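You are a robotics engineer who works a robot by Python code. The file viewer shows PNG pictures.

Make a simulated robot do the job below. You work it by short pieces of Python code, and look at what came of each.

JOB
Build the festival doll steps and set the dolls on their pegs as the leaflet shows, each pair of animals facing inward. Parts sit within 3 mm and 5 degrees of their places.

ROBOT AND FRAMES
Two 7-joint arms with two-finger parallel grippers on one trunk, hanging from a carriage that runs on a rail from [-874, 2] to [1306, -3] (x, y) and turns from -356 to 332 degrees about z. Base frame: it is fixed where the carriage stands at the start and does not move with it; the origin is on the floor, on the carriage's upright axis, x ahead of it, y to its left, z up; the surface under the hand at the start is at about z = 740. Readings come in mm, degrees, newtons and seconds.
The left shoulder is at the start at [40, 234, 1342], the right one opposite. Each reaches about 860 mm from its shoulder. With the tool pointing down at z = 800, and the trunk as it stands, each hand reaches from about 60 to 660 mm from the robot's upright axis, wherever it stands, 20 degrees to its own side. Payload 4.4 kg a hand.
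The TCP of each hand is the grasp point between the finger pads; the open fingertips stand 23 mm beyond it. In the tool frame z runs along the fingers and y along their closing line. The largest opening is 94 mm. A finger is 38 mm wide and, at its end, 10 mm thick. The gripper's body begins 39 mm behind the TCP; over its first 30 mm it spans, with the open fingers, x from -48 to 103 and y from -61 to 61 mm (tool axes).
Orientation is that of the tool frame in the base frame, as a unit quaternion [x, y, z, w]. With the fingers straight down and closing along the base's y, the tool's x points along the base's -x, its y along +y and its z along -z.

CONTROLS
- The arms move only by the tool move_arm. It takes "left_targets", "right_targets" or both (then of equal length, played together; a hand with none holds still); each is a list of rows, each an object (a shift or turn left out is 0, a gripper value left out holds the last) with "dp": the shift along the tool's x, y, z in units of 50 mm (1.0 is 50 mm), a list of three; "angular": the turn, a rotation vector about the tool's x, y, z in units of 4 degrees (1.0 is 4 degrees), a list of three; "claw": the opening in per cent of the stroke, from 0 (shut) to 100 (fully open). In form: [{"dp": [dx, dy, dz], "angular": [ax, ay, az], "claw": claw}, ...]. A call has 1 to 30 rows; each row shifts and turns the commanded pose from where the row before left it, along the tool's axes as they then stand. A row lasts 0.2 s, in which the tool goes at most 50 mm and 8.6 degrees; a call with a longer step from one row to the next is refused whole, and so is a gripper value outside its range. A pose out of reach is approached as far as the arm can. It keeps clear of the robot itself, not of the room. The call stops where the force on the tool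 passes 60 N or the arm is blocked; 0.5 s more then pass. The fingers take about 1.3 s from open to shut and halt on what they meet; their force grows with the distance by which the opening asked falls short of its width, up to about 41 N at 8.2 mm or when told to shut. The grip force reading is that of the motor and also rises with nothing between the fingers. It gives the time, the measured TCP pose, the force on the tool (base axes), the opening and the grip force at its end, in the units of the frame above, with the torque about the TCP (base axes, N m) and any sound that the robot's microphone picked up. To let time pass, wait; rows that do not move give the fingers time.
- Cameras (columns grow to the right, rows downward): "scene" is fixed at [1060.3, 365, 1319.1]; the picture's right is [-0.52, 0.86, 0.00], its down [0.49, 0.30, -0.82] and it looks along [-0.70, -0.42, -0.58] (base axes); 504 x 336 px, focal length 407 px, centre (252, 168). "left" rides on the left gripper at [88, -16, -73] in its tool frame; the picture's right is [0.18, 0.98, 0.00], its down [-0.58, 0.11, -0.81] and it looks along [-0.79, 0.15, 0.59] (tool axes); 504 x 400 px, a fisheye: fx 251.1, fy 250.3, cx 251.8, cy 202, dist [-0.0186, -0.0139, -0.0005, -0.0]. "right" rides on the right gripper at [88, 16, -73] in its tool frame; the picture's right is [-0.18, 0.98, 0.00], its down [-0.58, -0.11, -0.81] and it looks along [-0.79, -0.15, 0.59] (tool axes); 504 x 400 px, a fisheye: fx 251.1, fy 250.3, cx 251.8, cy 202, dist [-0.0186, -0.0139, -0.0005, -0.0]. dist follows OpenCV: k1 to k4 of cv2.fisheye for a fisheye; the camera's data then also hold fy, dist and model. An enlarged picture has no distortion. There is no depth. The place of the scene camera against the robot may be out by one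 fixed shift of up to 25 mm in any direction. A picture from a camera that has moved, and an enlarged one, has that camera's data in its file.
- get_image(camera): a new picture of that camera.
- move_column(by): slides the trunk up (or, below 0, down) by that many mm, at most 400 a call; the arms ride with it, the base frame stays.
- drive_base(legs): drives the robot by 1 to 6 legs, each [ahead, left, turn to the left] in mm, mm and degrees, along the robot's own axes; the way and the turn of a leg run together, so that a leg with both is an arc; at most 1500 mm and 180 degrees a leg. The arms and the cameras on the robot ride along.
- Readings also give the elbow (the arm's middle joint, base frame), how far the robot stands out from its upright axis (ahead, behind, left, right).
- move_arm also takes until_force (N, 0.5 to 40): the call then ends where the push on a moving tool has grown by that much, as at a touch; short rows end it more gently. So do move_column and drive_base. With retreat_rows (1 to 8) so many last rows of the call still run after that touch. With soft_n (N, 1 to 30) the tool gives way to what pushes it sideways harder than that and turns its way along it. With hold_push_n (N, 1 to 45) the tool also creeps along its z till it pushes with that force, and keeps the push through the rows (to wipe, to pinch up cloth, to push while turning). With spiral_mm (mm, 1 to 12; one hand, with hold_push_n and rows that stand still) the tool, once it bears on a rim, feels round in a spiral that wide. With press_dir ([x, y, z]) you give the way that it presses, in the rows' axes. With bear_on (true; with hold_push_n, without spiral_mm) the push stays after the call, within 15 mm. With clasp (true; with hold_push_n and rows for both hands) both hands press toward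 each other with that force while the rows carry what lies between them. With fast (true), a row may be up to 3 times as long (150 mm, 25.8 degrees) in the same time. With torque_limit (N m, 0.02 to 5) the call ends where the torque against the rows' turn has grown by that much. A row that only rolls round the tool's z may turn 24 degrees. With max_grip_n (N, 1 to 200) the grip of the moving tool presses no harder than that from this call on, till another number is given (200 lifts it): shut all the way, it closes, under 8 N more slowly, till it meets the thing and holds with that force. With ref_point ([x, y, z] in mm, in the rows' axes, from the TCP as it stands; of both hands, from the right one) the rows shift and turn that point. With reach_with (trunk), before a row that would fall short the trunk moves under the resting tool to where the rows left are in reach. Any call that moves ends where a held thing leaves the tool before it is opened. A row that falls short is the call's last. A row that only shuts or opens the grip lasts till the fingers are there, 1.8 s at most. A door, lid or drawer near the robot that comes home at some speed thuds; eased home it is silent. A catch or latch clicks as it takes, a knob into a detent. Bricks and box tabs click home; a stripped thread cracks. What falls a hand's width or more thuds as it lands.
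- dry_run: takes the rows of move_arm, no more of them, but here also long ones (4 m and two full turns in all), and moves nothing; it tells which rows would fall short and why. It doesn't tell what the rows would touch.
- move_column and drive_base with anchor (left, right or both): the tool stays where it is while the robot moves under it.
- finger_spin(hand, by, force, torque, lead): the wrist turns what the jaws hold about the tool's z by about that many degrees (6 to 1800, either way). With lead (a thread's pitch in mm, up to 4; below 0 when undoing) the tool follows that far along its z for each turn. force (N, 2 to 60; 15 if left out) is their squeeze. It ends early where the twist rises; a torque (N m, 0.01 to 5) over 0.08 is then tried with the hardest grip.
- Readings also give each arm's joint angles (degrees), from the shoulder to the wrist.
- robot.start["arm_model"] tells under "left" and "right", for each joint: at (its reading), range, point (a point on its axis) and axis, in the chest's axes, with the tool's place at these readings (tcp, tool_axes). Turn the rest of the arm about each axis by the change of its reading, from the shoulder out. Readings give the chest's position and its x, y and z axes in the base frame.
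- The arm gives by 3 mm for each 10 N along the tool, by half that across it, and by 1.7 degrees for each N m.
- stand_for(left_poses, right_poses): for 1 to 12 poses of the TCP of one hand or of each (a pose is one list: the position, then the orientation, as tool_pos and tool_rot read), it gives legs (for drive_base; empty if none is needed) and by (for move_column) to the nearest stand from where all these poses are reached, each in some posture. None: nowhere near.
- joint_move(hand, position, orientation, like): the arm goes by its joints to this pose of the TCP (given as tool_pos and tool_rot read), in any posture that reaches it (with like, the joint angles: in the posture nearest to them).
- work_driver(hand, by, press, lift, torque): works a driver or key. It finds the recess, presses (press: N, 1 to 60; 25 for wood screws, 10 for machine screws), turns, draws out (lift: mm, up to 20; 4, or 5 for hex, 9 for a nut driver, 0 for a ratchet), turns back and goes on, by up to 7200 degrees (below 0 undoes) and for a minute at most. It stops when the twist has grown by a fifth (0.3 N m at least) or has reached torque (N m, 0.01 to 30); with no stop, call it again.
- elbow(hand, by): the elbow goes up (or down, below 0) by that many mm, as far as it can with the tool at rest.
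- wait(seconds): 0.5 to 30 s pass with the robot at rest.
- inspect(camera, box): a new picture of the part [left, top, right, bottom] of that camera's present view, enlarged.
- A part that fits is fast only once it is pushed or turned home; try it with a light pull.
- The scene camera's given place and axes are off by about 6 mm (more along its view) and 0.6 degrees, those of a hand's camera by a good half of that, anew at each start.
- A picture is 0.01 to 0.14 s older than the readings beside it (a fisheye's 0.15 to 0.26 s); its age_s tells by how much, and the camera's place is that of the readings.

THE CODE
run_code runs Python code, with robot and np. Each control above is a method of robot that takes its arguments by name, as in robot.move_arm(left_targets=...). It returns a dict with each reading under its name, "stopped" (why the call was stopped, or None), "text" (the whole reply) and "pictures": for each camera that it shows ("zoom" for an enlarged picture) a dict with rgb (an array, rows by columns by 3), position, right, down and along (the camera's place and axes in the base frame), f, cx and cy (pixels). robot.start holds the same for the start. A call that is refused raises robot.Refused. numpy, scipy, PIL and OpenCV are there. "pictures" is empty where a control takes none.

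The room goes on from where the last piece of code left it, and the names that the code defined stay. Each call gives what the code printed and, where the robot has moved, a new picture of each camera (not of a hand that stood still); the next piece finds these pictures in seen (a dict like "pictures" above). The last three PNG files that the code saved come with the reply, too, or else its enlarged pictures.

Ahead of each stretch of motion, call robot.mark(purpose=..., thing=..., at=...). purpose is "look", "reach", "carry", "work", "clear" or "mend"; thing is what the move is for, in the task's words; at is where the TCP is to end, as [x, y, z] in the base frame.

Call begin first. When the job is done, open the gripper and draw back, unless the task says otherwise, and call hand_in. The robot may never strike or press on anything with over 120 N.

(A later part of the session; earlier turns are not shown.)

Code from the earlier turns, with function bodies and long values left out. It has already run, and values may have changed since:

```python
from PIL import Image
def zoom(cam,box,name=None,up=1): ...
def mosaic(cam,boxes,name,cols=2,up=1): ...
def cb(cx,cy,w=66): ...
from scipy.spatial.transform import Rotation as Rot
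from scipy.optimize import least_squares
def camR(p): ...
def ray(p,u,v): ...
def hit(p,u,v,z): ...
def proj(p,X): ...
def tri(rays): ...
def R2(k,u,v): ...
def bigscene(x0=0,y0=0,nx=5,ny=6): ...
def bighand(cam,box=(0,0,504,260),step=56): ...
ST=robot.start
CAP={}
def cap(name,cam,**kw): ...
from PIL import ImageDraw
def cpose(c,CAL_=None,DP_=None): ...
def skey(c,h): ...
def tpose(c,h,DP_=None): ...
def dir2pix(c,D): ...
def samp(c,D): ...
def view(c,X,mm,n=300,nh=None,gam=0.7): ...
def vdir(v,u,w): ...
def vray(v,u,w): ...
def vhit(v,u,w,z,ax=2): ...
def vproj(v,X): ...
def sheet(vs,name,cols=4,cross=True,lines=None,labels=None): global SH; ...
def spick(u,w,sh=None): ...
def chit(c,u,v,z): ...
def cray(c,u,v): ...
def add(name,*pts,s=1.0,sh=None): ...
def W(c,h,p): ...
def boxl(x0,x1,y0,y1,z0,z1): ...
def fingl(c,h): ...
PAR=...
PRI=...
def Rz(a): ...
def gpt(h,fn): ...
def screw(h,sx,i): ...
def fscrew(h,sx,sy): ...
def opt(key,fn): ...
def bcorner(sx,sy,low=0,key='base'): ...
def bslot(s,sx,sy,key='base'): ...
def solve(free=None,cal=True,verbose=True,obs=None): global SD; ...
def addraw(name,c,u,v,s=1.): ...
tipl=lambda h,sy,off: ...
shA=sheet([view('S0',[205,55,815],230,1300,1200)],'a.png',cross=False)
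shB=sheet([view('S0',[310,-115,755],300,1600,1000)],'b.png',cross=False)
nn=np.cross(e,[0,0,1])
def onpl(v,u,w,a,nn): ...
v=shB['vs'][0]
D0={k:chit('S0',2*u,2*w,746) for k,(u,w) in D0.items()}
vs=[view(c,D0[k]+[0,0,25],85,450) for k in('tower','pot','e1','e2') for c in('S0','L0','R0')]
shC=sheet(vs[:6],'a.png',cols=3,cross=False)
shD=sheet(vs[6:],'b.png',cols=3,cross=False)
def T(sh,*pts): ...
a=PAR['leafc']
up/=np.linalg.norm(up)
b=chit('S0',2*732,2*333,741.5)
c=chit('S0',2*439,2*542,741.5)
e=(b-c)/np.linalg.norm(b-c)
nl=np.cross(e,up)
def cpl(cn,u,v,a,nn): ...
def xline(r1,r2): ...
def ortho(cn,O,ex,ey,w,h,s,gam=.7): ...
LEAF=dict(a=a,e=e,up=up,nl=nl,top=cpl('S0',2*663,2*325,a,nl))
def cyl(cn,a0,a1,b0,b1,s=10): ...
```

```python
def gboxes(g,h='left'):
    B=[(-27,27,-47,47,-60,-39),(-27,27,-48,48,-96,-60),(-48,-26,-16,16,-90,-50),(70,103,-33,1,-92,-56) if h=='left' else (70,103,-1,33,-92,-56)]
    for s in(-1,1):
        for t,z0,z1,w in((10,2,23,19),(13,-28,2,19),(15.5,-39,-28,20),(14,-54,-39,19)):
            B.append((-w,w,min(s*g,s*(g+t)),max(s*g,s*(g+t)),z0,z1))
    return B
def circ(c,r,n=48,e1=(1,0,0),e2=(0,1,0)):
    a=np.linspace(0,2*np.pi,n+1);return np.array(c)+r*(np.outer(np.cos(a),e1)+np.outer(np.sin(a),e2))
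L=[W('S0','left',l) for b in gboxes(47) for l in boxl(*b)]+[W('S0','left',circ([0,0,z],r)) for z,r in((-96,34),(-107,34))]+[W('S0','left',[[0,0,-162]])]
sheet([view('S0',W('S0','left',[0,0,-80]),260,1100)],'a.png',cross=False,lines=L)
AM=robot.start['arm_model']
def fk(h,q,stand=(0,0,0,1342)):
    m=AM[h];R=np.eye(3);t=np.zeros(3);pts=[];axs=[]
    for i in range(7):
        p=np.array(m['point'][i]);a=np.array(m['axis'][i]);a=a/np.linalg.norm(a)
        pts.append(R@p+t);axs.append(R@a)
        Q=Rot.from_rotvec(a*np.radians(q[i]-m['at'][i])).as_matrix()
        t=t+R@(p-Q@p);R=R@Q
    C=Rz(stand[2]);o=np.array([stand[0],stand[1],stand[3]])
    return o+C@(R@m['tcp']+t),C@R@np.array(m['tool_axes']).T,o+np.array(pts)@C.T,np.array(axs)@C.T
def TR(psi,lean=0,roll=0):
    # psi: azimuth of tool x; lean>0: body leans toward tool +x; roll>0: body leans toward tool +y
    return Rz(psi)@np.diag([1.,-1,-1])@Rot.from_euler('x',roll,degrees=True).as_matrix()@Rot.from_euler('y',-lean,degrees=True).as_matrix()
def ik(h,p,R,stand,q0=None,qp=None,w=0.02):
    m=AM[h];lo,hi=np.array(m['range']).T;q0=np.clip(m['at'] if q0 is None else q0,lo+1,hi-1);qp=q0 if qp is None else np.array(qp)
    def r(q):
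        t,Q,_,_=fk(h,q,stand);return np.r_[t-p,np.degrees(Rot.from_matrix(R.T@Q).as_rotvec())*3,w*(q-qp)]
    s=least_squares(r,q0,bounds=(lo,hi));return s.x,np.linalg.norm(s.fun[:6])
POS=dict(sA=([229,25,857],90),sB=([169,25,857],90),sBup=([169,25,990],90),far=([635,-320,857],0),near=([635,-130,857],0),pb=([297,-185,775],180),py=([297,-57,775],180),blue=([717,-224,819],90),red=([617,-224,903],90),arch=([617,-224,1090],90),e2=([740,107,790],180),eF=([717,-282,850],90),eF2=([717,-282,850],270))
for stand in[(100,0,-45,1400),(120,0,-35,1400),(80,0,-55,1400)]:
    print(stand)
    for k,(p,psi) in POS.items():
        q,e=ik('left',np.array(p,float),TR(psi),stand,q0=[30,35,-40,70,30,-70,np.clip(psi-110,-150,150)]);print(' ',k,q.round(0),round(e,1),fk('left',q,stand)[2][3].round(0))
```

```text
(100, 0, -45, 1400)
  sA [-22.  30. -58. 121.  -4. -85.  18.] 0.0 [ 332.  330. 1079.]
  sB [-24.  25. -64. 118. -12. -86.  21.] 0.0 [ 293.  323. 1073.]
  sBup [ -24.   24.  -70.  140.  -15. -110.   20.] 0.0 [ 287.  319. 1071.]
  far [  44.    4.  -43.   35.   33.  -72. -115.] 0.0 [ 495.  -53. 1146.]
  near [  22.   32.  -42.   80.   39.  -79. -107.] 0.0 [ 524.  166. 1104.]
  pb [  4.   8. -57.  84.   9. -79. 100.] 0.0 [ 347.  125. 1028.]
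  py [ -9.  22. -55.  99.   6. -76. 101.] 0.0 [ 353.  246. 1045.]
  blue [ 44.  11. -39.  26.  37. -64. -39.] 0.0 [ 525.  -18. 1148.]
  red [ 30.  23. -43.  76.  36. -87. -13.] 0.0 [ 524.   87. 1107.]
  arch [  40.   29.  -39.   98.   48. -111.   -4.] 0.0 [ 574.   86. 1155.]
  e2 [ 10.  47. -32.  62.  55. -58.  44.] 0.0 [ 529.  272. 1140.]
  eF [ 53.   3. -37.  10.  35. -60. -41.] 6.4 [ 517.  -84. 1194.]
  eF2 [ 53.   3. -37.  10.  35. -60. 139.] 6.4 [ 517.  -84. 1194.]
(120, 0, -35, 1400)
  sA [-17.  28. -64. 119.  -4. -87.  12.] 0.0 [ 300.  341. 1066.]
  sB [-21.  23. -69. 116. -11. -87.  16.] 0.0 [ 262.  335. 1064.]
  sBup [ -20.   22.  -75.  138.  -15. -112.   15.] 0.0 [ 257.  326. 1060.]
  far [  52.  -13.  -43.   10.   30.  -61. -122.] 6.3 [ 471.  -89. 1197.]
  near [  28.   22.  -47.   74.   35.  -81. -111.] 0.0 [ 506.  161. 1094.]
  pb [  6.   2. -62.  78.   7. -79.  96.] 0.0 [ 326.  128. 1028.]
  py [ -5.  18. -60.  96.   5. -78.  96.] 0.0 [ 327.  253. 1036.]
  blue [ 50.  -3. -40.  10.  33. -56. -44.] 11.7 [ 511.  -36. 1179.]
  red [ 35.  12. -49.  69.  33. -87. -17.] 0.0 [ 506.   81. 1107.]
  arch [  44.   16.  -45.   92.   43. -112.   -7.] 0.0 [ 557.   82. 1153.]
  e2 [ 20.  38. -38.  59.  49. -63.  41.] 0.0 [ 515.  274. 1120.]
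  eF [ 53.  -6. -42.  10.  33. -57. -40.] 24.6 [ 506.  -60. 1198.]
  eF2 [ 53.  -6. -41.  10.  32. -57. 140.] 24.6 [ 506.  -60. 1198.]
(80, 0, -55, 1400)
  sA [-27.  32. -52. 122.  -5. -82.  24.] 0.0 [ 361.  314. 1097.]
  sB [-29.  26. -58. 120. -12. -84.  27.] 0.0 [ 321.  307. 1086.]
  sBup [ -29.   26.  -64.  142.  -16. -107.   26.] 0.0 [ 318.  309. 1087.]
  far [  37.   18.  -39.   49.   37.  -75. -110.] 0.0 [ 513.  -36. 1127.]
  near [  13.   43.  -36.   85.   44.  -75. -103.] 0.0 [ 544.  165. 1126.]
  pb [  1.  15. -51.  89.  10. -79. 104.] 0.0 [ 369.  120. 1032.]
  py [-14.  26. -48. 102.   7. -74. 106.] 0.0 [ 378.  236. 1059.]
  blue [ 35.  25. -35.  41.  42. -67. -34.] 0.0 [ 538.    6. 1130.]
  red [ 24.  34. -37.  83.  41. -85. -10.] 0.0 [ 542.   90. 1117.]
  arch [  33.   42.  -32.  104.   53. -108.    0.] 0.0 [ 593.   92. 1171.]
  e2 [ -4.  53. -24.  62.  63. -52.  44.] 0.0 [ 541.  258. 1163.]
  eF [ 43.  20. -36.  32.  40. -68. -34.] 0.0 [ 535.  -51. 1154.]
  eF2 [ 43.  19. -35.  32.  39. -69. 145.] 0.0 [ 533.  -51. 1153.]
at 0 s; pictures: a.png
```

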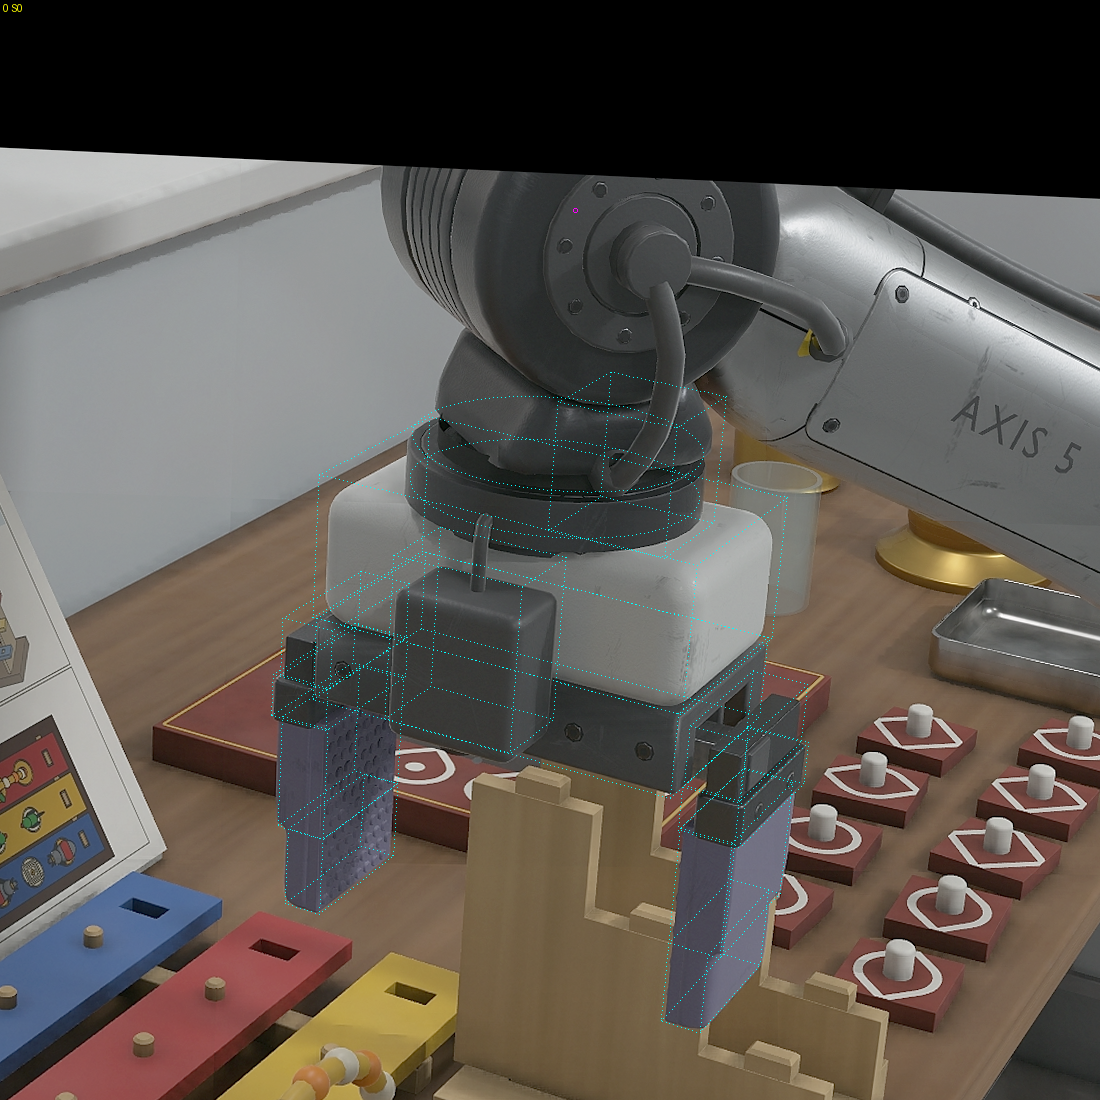

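```python
from scipy.spatial.transform import Slerp
def cur(h='left'): return np.array(ST[h+'_tool_pos'],float),Rot.from_quat(ST[h+'_tool_rot']).as_matrix()
def path(p0,R0,wps,step=35,astep=7,blend=25,ease=True):
    # wps: list of (p,R); returns poses sampled along a corner-rounded path
    P=[np.array(p0,float)]+[np.array(w[0],float) for w in wps];Rs=[R0]+[w[1] for w in wps]
    sl=Slerp(np.arange(len(P)),Rot.from_matrix(np.array(Rs)))
    pts=[P[0]];ts=[0.]
    for i in range(1,len(P)):
        if i<len(P)-1:
            la=np.linalg.norm(P[i]-P[i-1])+1e-9;lb=np.linalg.norm(P[i+1]-P[i])+1e-9
            b=blend[i-1] if hasattr(blend,'__len__') else blend
            fa=min(b/la,.5);fb=min(b/lb,.5);A=P[i]+(P[i-1]-P[i])*fa;B=P[i]+(P[i+1]-P[i])*fb
            s0,t0=pts[-1],ts[-1]
            for u in np.linspace(0,1,21)[1:]: pts.append(s0+(A-s0)*u);ts.append(t0+(i-fa-t0)*u)
            for u in np.linspace(0,1,21)[1:]: pts.append((1-u)**2*A+2*u*(1-u)*P[i]+u*u*B);ts.append((1-u)**2*(i-fa)+2*u*(1-u)*i+u*u*(i+fb))
        else:
            s0,t0=pts[-1],ts[-1]
            for u in np.linspace(0,1,21)[1:]: pts.append(s0+(P[i]-s0)*u);ts.append(t0+(i-t0)*u)
    pts=np.array(pts);ts=np.clip(ts,0,len(P)-1);rr=sl(ts)
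    ds=np.maximum(np.linalg.norm(np.diff(pts,axis=0),axis=1)/step,np.degrees((rr[:-1].inv()*rr[1:]).magnitude())/astep)+1e-9
    s=np.r_[0,np.cumsum(ds)]
    if ease and s[-1]>1:
        n=int(np.ceil(s[-1]+1.9));w=np.minimum(1,np.minimum(np.arange(1,n+1),np.arange(n,0,-1))*.35)
    else: w=np.ones(int(np.ceil(s[-1]-1e-6)) or 1)
    q=np.cumsum(w)/w.sum()*s[-1]
    return [(np.array([np.interp(a,s,pts[:,k]) for k in range(3)]),sl(min(np.interp(a,s,ts),len(P)-1)).as_matrix()) for a in q]
def rows(p0,R0,poses,claw=None):
    out=[];p,R=p0,R0
    for i,(q,Q) in enumerate(poses):
        r=dict(dp=(R.T@(q-p)/50).tolist(),angular=(np.degrees(Rot.from_matrix(R.T@Q).as_rotvec())/4).tolist())
        if claw is not None and i==0: r['claw']=float(claw)
        out.append(r);p,R=q,Q
    return out
p,R=cur('right')
d=robot.dry_run(right_targets=rows(p,R,path(p,R,[([240,-220,990],TR(180))])));print(d)
for tgt,psi,like in[([235,-250,1060],180,[-5,18,-15,132,20,-110,10]),([225,-270,1050],170,[-10,15,-10,130,15,-110,10])]:
    q,e=ik('right',np.array(tgt,float),TR(psi),(0,0,0,1412),q0=like);print(q,e)
    for u in np.linspace(0,1,5):
        t,Q,P,_=fk('right',np.array(AM['right']['at'])*(1-u)+u*q,(0,0,0,1412));print('  ',t.round(),P[3].round(),Q[:,2])
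    t,Q,P,_=fk('right',q,(90,0,-55,1412));print(t,P[3])
```

```text
{'stopped': None, 'text': 'right hand would fall short: row 11 (row 11: joint 4 at its end (1 is at the shoulder); short by 8.0 mm and 0.0 degrees; the last pose is in reach with the trunk moved by 50.0 mm; with reach_with the robot looks for a place from which the rows are in reach)', 'right hand would fall short': 'row 11 (row 11: joint 4 at its end (1 is at the shoulder); short by 8.0 mm and 0.0 degrees; the last pose is in reach with the trunk moved by 50.0 mm; with reach_with the robot looks for a place from which the rows are in reach)', 'pictures': {}}
[ -11.14   37.43  -18.54  144.     34.48 -115.     44.98] 5.794133367432718
   [ 513. -294. 1116.] [ 240. -429. 1160.] [ 0. -0. -1.]
   [ 449. -281. 1080.] [ 186. -436. 1130.] [-0.01 -0.02 -1.  ]
   [ 380. -270. 1057.] [ 129. -442. 1111.] [-0.01 -0.02 -1.  ]
   [ 309. -259. 1050.] [  69. -448. 1104.] [-0.02 -0.02 -1.  ]
   [ 238. -250. 1057.] [  11. -454. 1109.] [-0.02  0.   -1.  ]
[  21.74 -338.87 1056.7 ] [-275.89 -269.04 1108.5 ]
[ -18.95   32.09   -8.87  144.     29.96 -115.     44.06] 4.151910412977475
   [ 513. -294. 1116.] [ 240. -429. 1160.] [ 0. -0. -1.]
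   [ 446. -282. 1074.] [ 178. -429. 1122.] [-0.01  0.   -1.  ]
   [ 374. -275. 1048.] [ 110. -429. 1098.] [-0.02  0.01 -1.  ]
   [ 300. -271. 1040.] [  38. -429. 1091.] [-0.02  0.01 -1.  ]
   [ 227. -270. 1047.] [ -35. -429. 1099.] [-0.01  0.   -1.  ]
[  -1.14 -341.36 1047.48] [-281.45 -217.84 1099.44]
at 0 s; pictures: scene
```

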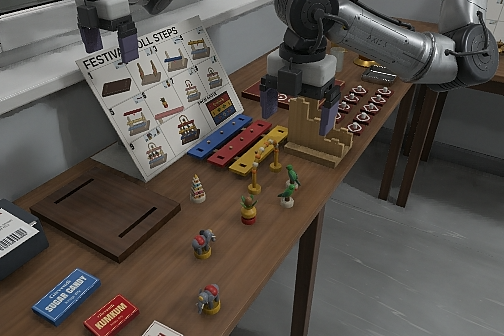

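```python
qR=np.array([-22,15,-10,139,14,-109,25.])
for u in np.linspace(0,1,7):
    t,Q,P,_=fk('right',np.array(AM['right']['at'])*(1-u)+u*qR,(0,0,0,1422));print('  ',t.round(),P[3].round(),Q[:,2])
for a in(-15,-30,-45,-55):
    t,Q,P,_=fk('right',qR,(90,0,a,1422));print(a,t,P[3],P[5])
pL=Rz(55)@np.array([229.4-90,24.5,1000]);print(pL)
q,e=ik('left',pL,TR(145),(0,0,0,1422),q0=[-20,30,-50,130,0,-90,20]);print(q,e,fk('left',q,(0,0,0,1422))[2][3])
p,R=cur('left')
print(robot.dry_run(left_targets=rows(p,R,path(p,R,[(pL-[0,0,80],TR(145)),(pL-[0,0,223],TR(145))],step=48)))['text'])
pB=Rz(55)@np.array([169.3-90,24.5,1000])
print(robot.dry_run(left_targets=rows(p,R,path(p,R,[(pB-[0,0,80],TR(145)),(pB-[0,0,223],TR(145))],step=48)))['text'])
```

```text
[ 513. -294. 1126.] [ 240. -429. 1170.] [ 0. -0. -1.]
   [ 473. -268. 1086.] [ 201. -413. 1133.] [ 0.01  0.02 -1.  ]
   [ 429. -246. 1055.] [ 155. -396. 1103.] [ 0.02  0.04 -1.  ]
   [ 382. -230. 1033.] [ 104. -379. 1081.] [ 0.03  0.06 -1.  ]
   [ 334. -219. 1020.] [  48. -362. 1069.] [ 0.04  0.08 -1.  ]
   [ 285. -214. 1015.] [  -9. -344. 1066.] [ 0.05  0.09 -0.99]
   [ 237. -215. 1017.] [ -67. -326. 1074.] [ 0.06  0.08 -0.99]
-15 [ 263.11 -269.29 1016.88] [ -59.51 -297.47 1073.74] [ 249.79 -278.89 1178.04]
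-30 [ 187.52 -304.92 1016.88] [-131.41 -248.63 1073.74] [ 172.16 -310.74 1178.04]
-45 [ 105.28 -319.77 1016.88] [-188.22 -182.86 1073.74] [  88.93 -321.42 1178.04]
-55 [  49.52 -317.56 1016.88] [-215.74 -131.77 1073.74] [  33.14 -316.35 1178.04]
[  59.89  128.24 1000.  ]
[ -28.95   31.39  -54.93  143.65   -7.91 -102.46   23.62] 0.0033078299675581148 [-105.42  407.57 1121.89]
every row is in reach
every row is in reach
at 0 s; pictures: scene
```

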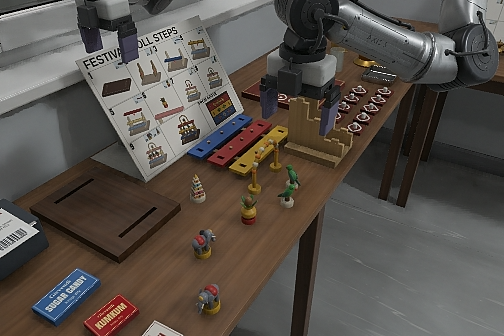

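```python
qR=np.array([-2,18,-12,136,18,-109,25.])
for u in np.linspace(0,1,7):
    t,Q,P,_=fk('right',np.array(AM['right']['at'])*(1-u)+u*qR,(0,0,0,1422));print('  ',t.round(),P[3].round(),Q[:,2])
for a in(-15,-30,-45,-58):
    t,Q,P,_=fk('right',qR,(130,0,a,1422));print(a,t,P[3],P[5])
p,R=cur('left')
for x in(229.4,169.3):
    pL=Rz(58)@np.array([x-130,24.5,1000]);print(pL)
    print(robot.dry_run(left_targets=rows(p,R,path(p,R,[(pL-[0,0,80],TR(148)),(pL-[0,0,223],TR(148))],step=48)))['text'])
for k,(X,psi) in POS.items():
    print(k,robot.dry_run(left_targets=rows(p,R,path(p,R,[(Rz(58)@(np.array(X)-[130,0,80]),TR(psi+58))],step=48,astep=8.5)))['text'])
```

```text
[ 513. -294. 1126.] [ 240. -429. 1170.] [ 0. -0. -1.]
   [ 491. -271. 1109.] [ 217. -416. 1144.] [ 0.05  0.01 -1.  ]
   [ 467. -251. 1096.] [ 191. -402. 1121.] [ 0.1   0.03 -0.99]
   [ 441. -235. 1088.] [ 161. -388. 1101.] [ 0.16  0.06 -0.99]
   [ 414. -224. 1084.] [ 129. -373. 1084.] [ 0.21  0.07 -0.97]
   [ 387. -217. 1084.] [  94. -359. 1072.] [ 0.26  0.09 -0.96]
   [ 359. -215. 1088.] [  58. -344. 1063.] [ 0.32  0.09 -0.94]
-15 [ 421.37 -300.26 1087.56] [  97.14 -347.21 1062.97] [ 367.79 -300.94 1240.44]
-30 [ 333.73 -365.44 1087.56] [   8.39 -326.88 1062.97] [ 281.8  -352.23 1240.44]
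-45 [ 232.2  -405.72 1087.56] [ -72.06 -284.27 1062.97] [ 185.47 -379.51 1240.44]
-58 [ 138.32 -418.31 1087.56] [-130.83 -231.52 1062.97] [  98.67 -382.26 1240.44]
[  31.9    97.28 1000.  ]
every row is in reach
[   0.05   46.31 1000.  ]
every row is in reach
sA every row is in reach
sB every row is in reach
sBup every row is in reach
far every row is in reach
near every row is in reach
pb every row is in reach
py every row is in reach
blue every row is in reach
red every row is in reach
arch every row is in reach
e2 every row is in reach
eF every row is in reach
eF2 every row is in reach
at 0 s; pictures: scene
```

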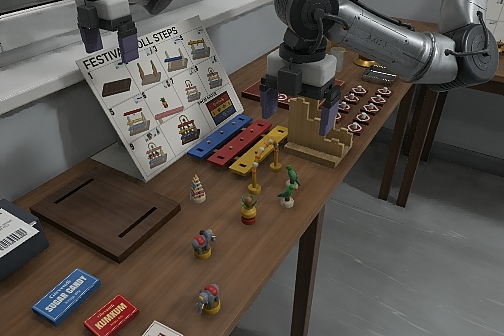

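```python
def show(r,h='left'):
    global ST
    ST={**ST,**r}
    print('stopped:',r['stopped'],'| t',r['clock']);
    for k in(h+'_tool_pos',h+'_tool_rot',h+'_wrist_force',h+'_ft_torque',h+'_finger_gap',h+'_finger_force',h+'_joint angles',h+'_elbow','chest position'): print(' ',k.replace(h+'_',''),r.get(k),end=';')
    print()
    for k in r:
        if k not in robot.start: print('  *',k,r[k])
    return r
qR=np.array([-5,18,-12,142,18,-113,25.])
tR,QR,_,_=fk('right',qR,(0,0,0,1422));print(tR,fk('right',qR,(130,0,-56,1422))[0])
assert tR[2]>1075
robot.mark(purpose='reach',thing='first side of the steps',at=[229,25,1000])
r=show(robot.move_column(by=80))
robot.mark(purpose='clear',thing='idle right hand, away from the window and the base',at=tR.round().tolist())
r=show(robot.joint_move(hand='right',position=tR.tolist(),orientation=Rot.from_matrix(QR).as_quat().tolist(),like=qR.tolist()),'right');print(r['stands out'])
```

```text
[ 325.38 -211.26 1099.85] [ 136.81 -387.89 1099.85]
stopped: None | t 1.5
  tool_pos [508.2, 128.0, 1090.8];  tool_rot [0.0, 1.0, -0.001, -0.001];  wrist_force [-0.3, 0.4, -0.1];  ft_torque [-0.03, 0.01, 0.01];  finger_gap 94.2;  finger_force 0.0;  joint angles [35.3, 16.3, -37.1, 97.5, 35.9, -115.0, 42.3];  elbow [270.9, 322.2, 1139.0];  chest position [-0.4, -0.0, 1421.7];
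stopped: stopped (right hand): the arm was blocked; the commanded pose is now the measured one | t 2.9
  tool_pos [454.8, -266.8, 1101.4];  tool_rot [-0.001, 0.998, -0.017, 0.063];  wrist_force [0.1, -0.3, 0.8];  ft_torque [0.0, -0.01, -0.03];  finger_gap 93.8;  finger_force 0.0;  joint angles [23.7, 36.6, -28.3, 115.8, 40.5, -109.7, 38.6];  elbow [187.5, -447.1, 1150.1];  chest position [-0.3, -0.7, 1422.8];
  * the right forearm leant on something, up to 22 N 
  * stops so far 1
  * stopped (right hand) the arm was blocked; the commanded pose is now the measured one
[565.0, 94.0, 399.0, 527.0]
at 3 s; pictures: scene, right, left
```

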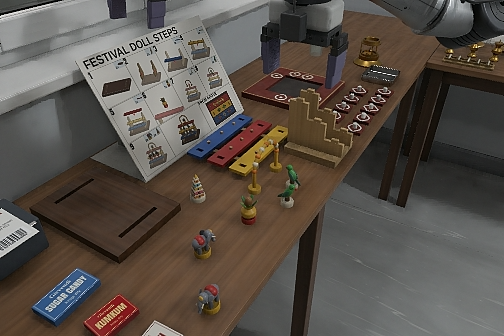

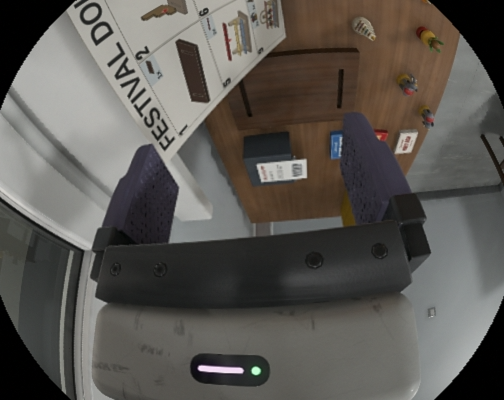

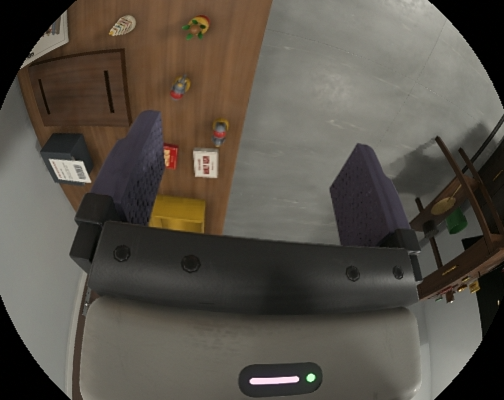

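```python
robot.mark(purpose='mend',thing='right elbow, away from the window',at=[455,-267,1101])
r=show(robot.elbow(hand='right',by=-50),'right');print(r['stands out'])
def simrows(h,poses,stand,q0=None):
    q=np.array(ST[h+'_joint angles'] if q0 is None else q0,float);out=[]
    for p,R in poses:
        q,e=ik(h,p,R,stand,q0=q,w=0.01);out.append((q,e,fk(h,q,stand)[2]))
    return out
p,R=cur('right')
ps=path(p,R,[([355,-190,1095],TR(183,30))])
for q,e,P in simrows('right',ps,(0,0,0,1422)): print(q.round(),round(e,1),P[3].round())
```

```text
stopped: None | t 3.8
  tool_pos [455.5, -267.4, 1103.1];  tool_rot [-0.001, 0.998, -0.017, 0.062];  wrist_force [-0.1, 0.2, 0.4];  ft_torque [0.01, 0.01, -0.01];  finger_gap 93.8;  finger_force 0.1;  joint angles [20.4, 30.3, -21.1, 115.7, 34.3, -114.4, 32.0];  elbow [180.3, -416.2, 1125.0];  chest position [0.4, 0.2, 1422.3];
  * right hand out of reach, approached as far as the arm can row 1
  * the right forearm leant on something, up to 7 N 
  * stops so far 1
[565.0, 94.0, 397.0, 493.0]
[  19.   31.  -21.  118.   33. -113.   33.] 0.0 [ 173. -415. 1120.]
[  15.   31.  -22.  123.   30. -111.   35.] 0.0 [ 156. -415. 1113.]
[  11.   31.  -24.  130.   25. -107.   37.] 0.0 [ 130. -415. 1105.]
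[   6.   31.  -26.  135.   19. -103.   39.] 0.0 [ 104. -415. 1099.]
[   3.   31.  -29.  138.   13. -100.   40.] 0.0 [  86. -413. 1095.]
[  2.  31. -30. 140.  10. -99.  40.] 0.0 [  77. -413. 1093.]
at 4 s; pictures: scene
```

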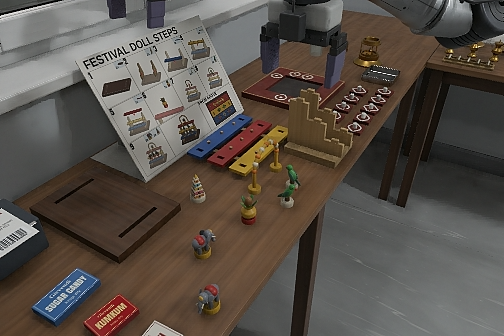

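```python
cap('S1','scene',x0=220,y0=0,nx=2,ny=3)
robot.mark(purpose='clear',thing='idle right hand, away from the window and the base',at=[355,-190,1095])
p,R=cur('right');ps=path(p,R,[([355,-190,1095],TR(183,30))],step=25,astep=5)
print(len(ps))
r=show(robot.move_arm(right_targets=rows(p,R,ps[:3])),'right');print(r['stands out'])
if r['right_elbow'][1]>-419:
    r=show(robot.move_arm(right_targets=rows(*ps[2],ps[3:])),'right');print(r['stands out'])
```

```text
7
stopped: None | t 4.8
  tool_pos [416.9, -233.9, 1098.3];  tool_rot [-0.012, 0.99, -0.009, 0.142];  wrist_force [-0.1, -0.6, 0.2];  ft_torque [0.01, 0.02, -0.01];  finger_gap 93.8;  finger_force 0.1;  joint angles [15.7, 35.3, -28.4, 127.0, 30.8, -105.9, 41.4];  elbow [149.9, -437.6, 1128.9];  chest position [0.5, 0.5, 1422.3];
  * right joints allow a turn about the tool's z of [150.0, -250.0]
  * stops so far 1
[565.0, 94.0, 398.0, 518.0]
at 5 s; pictures: scene, right, 179_zoom.png, 180_zoom.png, 181_zoom.png
```

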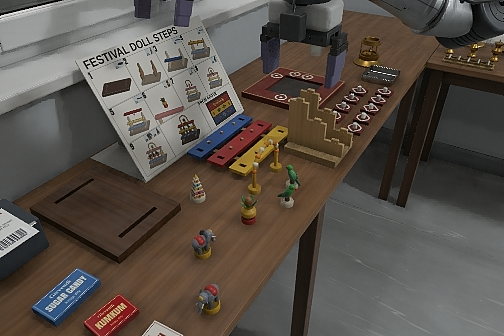

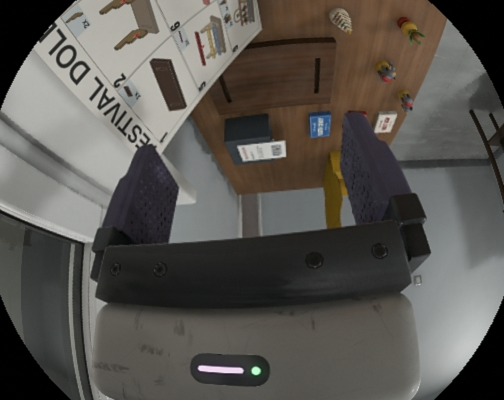

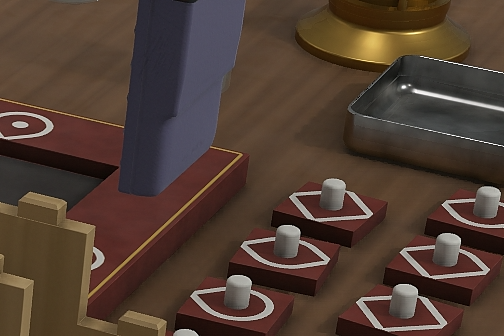

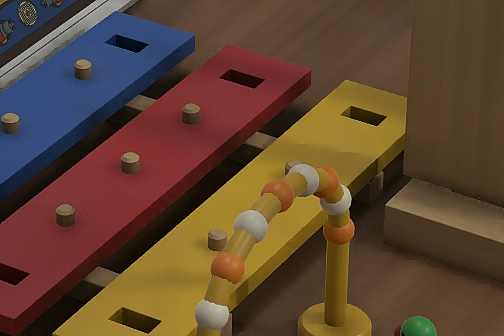

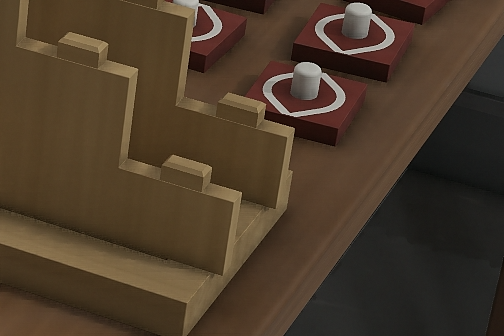

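```python
r=show(robot.elbow(hand='right',by=-45),'right');print(r['stands out'])
if r['right_elbow'][1]>-385:
    p,R=cur('right');ps=path(p,R,[([358,-185,1095],TR(183,30))],step=45,astep=8,ease=False);print(len(ps))
    r=show(robot.move_arm(right_targets=rows(p,R,ps)),'right');print(r['stands out'])
for a in(-15,-30,-45,-56):
    t,Q,P,_=fk('right',ST['right_joint angles'],(130,0,a,1422));G=np.vstack([l for b in gboxes(47,'right') for l in boxl(*b)])@Q.T+t;print(a,t,P[3],G.min(0))
```

```text
stopped: None | t 5.7
  tool_pos [416.9, -233.4, 1098.2];  tool_rot [-0.012, 0.99, -0.007, 0.14];  wrist_force [-1.2, -0.9, 0.4];  ft_torque [-0.01, 0.05, 0.01];  finger_gap 93.8;  finger_force 0.1;  joint angles [9.8, 23.0, -16.6, 126.9, 20.9, -112.4, 27.1];  elbow [128.0, -372.9, 1085.2];  chest position [0.1, 1.7, 1423.2];
  * stops so far 1
[565.0, 94.0, 398.0, 444.0]
2
stopped: None | t 6.5
  tool_pos [357.0, -186.1, 1097.7];  tool_rot [-0.022, 0.965, 0.003, 0.261];  wrist_force [0.3, -0.1, 0.3];  ft_torque [0.04, -0.01, -0.02];  finger_gap 93.8;  finger_force 0.0;  joint angles [-1.7, 22.7, -24.6, 139.6, 5.5, -100.7, 31.5];  elbow [56.8, -366.3, 1071.6];  chest position [0.2, 1.4, 1423.2];
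  * right joints allow a turn about the tool's z of [80.0, -300.0]
  * stops so far 1
[565.0, 94.0, 398.0, 442.0]
-15 [ 427.81 -272.06 1096.73] [  91.16 -369.37 1070.78] [ 295.48 -334.38 1067.11]
-30 [ 347.25 -339.87 1096.73] [  -3.12 -346.73 1070.78] [ 226.75 -403.39 1067.11]
-45 [ 251.88 -384.52 1096.73] [ -88.33 -300.46 1070.78] [ 151.43 -445.5  1067.11]
-56 [ 176.27 -400.71 1096.73] [-141.65 -253.28 1070.78] [  94.96 -457.17 1067.11]
at 6 s; pictures: scene, right
```

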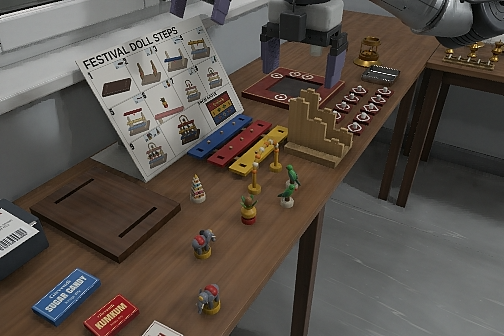

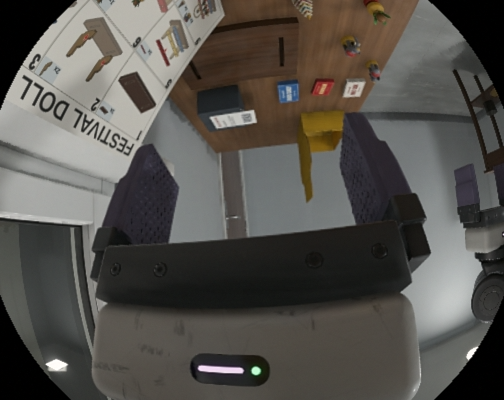

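```python
for u,v in[(820,12),(700,45)]:
    o,d=cray('S0',2*u,2*v);print(o+d*(-393-o[1])/d[1])
zoom('scene',[190,0,350,107],'a.png',2)
# side frame: origin at tenon centre on the shoulder line, x to the front
PAR['sd']=np.array([36,78,120,-26,24.5,4.5]);PRI['sd']=(PAR['sd'].copy(),np.array([.5,.5,.5,1,1,.2]))
def prof(P):
    h1,h2,h3,a,b,t=P['sd'];o=[(-75,0),(-75,h3)]
    for c,h,e,hn in((-48,h3,a,h2),(2,h2,b,h1),(52,h1,75,0)): o+=[(c-9,h),(c-9,h+7),(c+9,h+7),(c+9,h),(e,h),(e,hn)]
    return o+[(50,0),(50,-14),(-50,-14),(-50,0),(-75,0)]
def pose6(p): return np.array(p[:3]),Rz(p[3])@Rot.from_rotvec(np.radians([p[4],p[5],0])).as_matrix()
def xf(T,L): return [T[0]+np.array(l,float)@T[1].T for l in L]
def sidel(P=PAR): return [np.array([[x,s*P['sd'][5],z] for x,z in prof(P)]) for s in(-1,1)]
PAR['sA']=np.array([229.4,54.4,90,760]);PAR['sB']=np.array([169.3,54.2,90,760])
def T4(p): return np.array([p[0],p[1],p[3]]),Rz(p[2])
shA=sheet([view('S1',[205,55,820],230,1300,1200)],'b.png',cross=False,lines=xf(T4(PAR['sA']),sidel()[:1])+xf(T4(PAR['sB']),sidel()[:1]))
```

```text
[-341.4  -393.    938.74]
[ -75.07 -393.    958.31]
at 6 s; pictures: a.png, b.png
```

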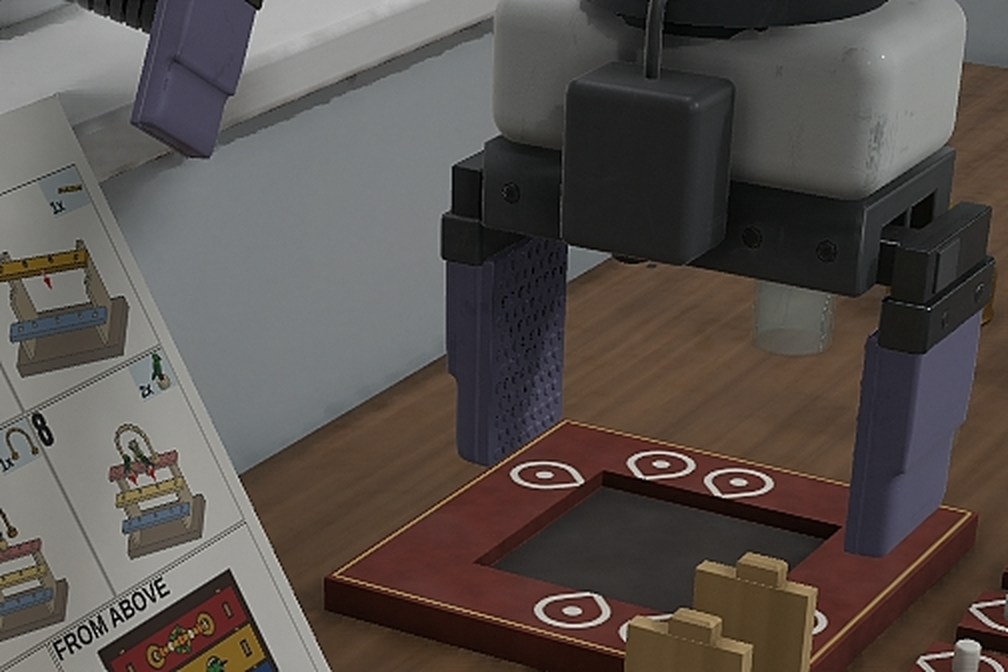

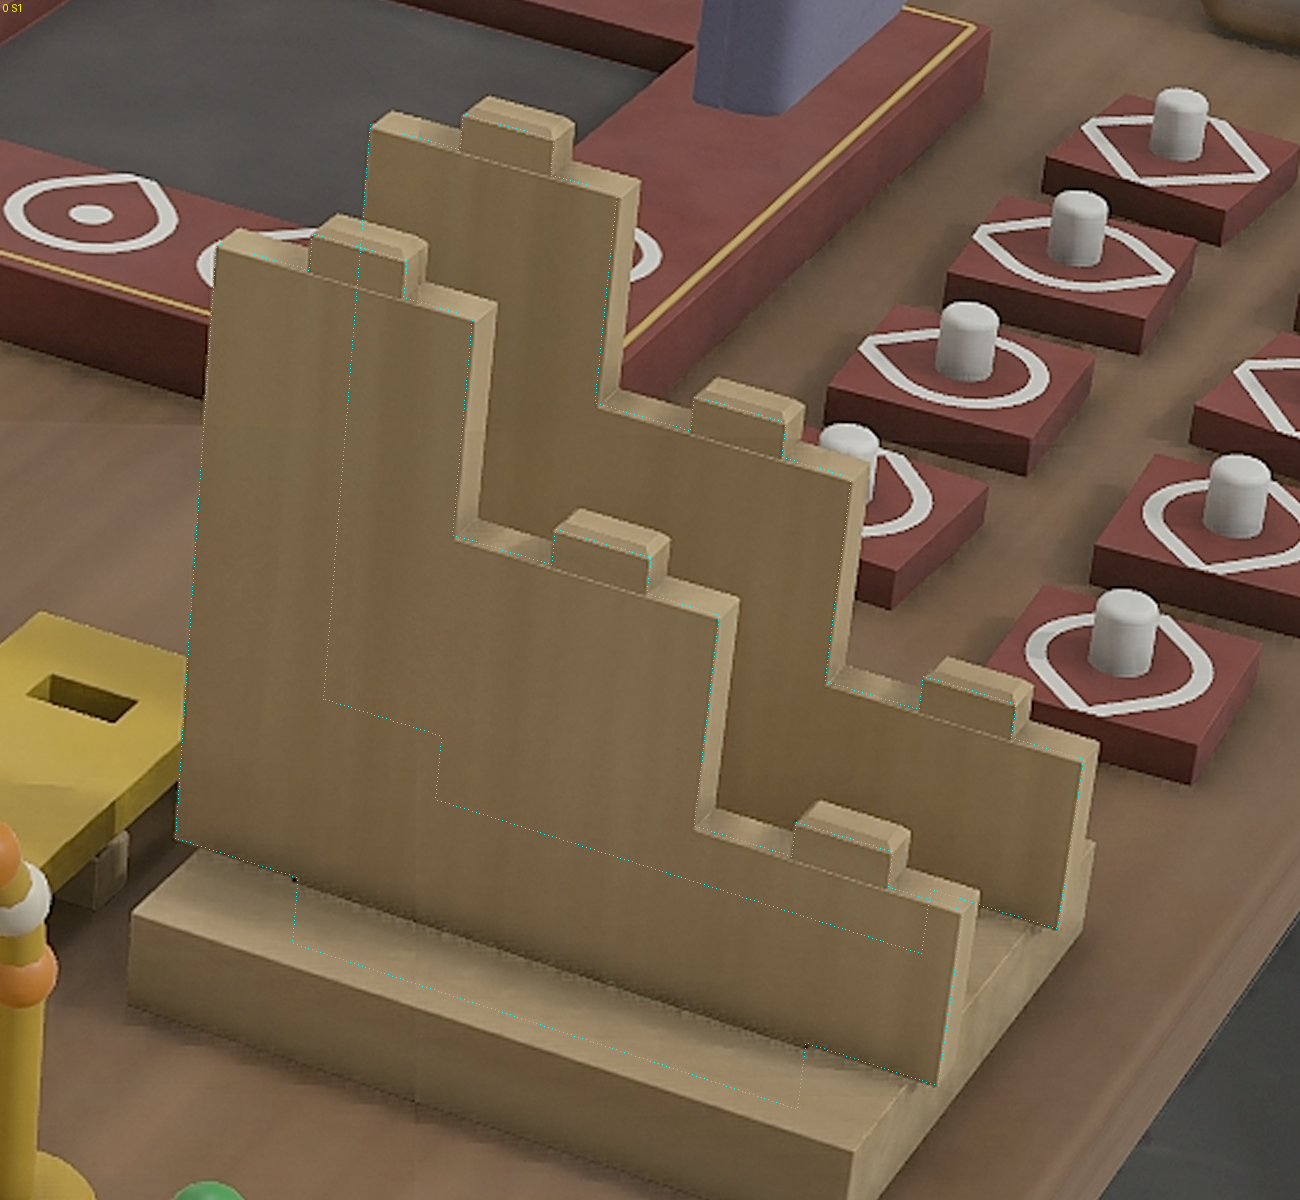

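```python
CMD=[np.array([508.7,129.0,1091.2]),TR(180)]
def go(wps,claw=None,step=40,astep=7.5,blend=25,ease=True,hold=0,frm=None,dry=True,**kw):
    global CMD
    p,R=frm or CMD
    ps=path(p,R,wps,step,astep,blend,ease);rw=rows(p,R,ps,claw)+[{}]*hold
    assert len(rw)<=30,len(rw)
    if dry:
        t=robot.dry_run(left_targets=rw)['text']
        assert t.startswith('every row'),t
    r=show(robot.move_arm(left_targets=rw,**kw))
    CMD=list(ps[-1])
    q,Q=cur();print('  rows',len(rw),'err',q-CMD[0],np.degrees(Rot.from_matrix(Q@CMD[1].T).as_rotvec()))
    if r['stopped']: CMD=[q,Q]
    return r
robot.mark(purpose='reach',thing='first side of the steps',at=[229,25,985])
go([(Rz(56)@np.array([229.4-130,24.4,985]),TR(146))],claw=40,step=45)
if not ST['stopped']:
    r=show(robot.drive_base(legs=[[0,0,-56],[130*np.cos(np.radians(56)),130*np.sin(np.radians(56)),0]]));print(r['robot x, y, heading'],r['right_tool_pos'],r['right_elbow'])
```

```text
stopped: None | t 9.7
  tool_pos [33.9, 96.3, 986.3];  tool_rot [0.29, 0.957, -0.001, 0.001];  wrist_force [1.0, -0.6, 0.1];  ft_torque [-0.03, 0.0, 0.01];  finger_gap 38.2;  finger_force 0.0;  joint angles [11.8, 32.9, -103.3, 139.0, 4.3, -104.4, 68.4];  elbow [103.2, 412.1, 1097.8];  chest position [0.3, 1.3, 1422.7];
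  * left joints allow a turn about the tool's z of [290.0, -190.0]
  * stops so far 1
  rows 13 err [-1.46  0.25  1.3 ] [-0.14 -0.08  0.28]
stopped: None | t 13.8
  tool_pos [230.2, 23.6, 987.8];  tool_rot [0.711, 0.703, -0.001, 0.001];  wrist_force [-0.4, 0.6, 0.2];  ft_torque [-0.02, 0.0, 0.01];  finger_gap 38.2;  finger_force 0.1;  joint angles [11.8, 33.0, -103.2, 139.1, 4.4, -104.4, 68.4];  elbow [530.5, 141.1, 1097.1];  chest position [131.8, -0.7, 1422.7];
  * stops so far 1
[129.8, -2.0, -56.8] [169.6, -401.5, 1096.1] [-143.4, -249.4, 1072.3]
at 14 s; pictures: scene, right, left
```

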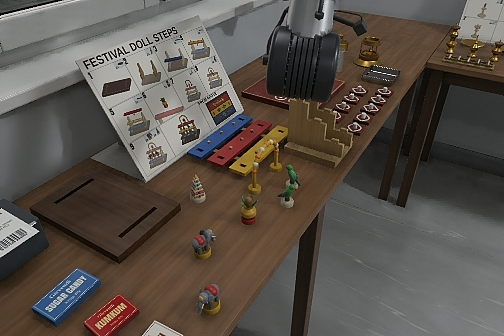

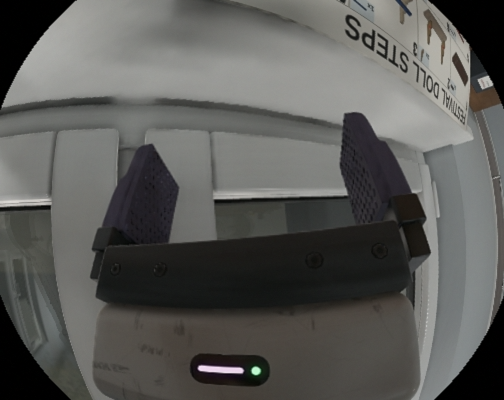

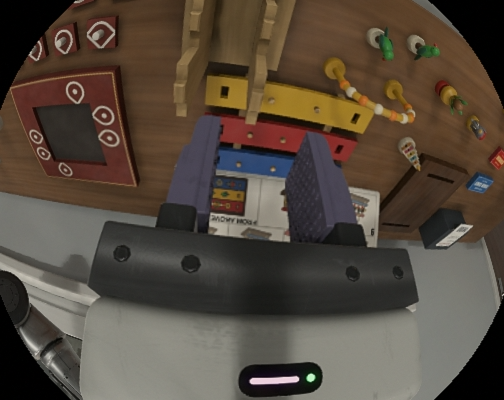

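```python
cap('L2','left',box=(112,0,504,224))
PAR['pl']=np.array([120,23,95,5,9.5]);PRI['pl']=(PAR['pl'].copy(),np.array([.3,.5,.15,.3,.3]))
PAR['blue']=np.array([296.8,-185.3,0,762]);PAR['red']=np.array([296.8,-121.4,0,762]);PAR['yellow']=np.array([296.8,-57.6,0,762])
PEG=dict(blue=(-58,0,58),red=(-50,0,50),yellow=(-32,32))
def plankl(k,P=PAR):
    a,b,c,d,e=P['pl'];return boxl(-a,a,-b,b,0,-10)+[boxl(s*c-d,s*c+d,-e,e,0,0)[0] for s in(-1,1)]+[circ([u,0,z],4) for u in PEG[k] for z in(0,6.5)]
def basel(k='base'):
    p=PAR['base'];return xf(T4(PAR[k]),boxl(-p[4],p[4],-p[5],p[5],0,-p[9])+[boxl(-p[8],p[8],s*p[6]-p[7],s*p[6]+p[7],0,0)[0] for s in(-1,1)])
L=xf(T4(PAR['sA']),sidel())+xf(T4(PAR['sB']),sidel())+sum([xf(T4(PAR[k]),plankl(k)) for k in PEG],[])
shA=sheet([view('L2',[200,25,860],170,1000,1000)],'a.png',cross=False,lines=L)
shB=sheet([view('L2',[300,-70,762],320,1500,900)],'b.png',cross=False,lines=L)
fs=[PAR['tip'],PAR['leafc'],PAR['lab'],bcorner(-1,1)(PAR,0,0),bcorner(1,1)(PAR,0,0),bslot(1,-1,0)(PAR,0,0),bslot(1,1,0)(PAR,0,0),bslot(-1,1,0)(PAR,0,0)]
shC=sheet([view('L2',X,36,300,gam=.55) for X in fs]+[view('L2',D0[k]+[0,0,20],80,300) for k in('p1','p2','a1','a2')],'c.png',cols=4)
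```

```text
at 14 s; pictures: a.png, b.png, c.png
```

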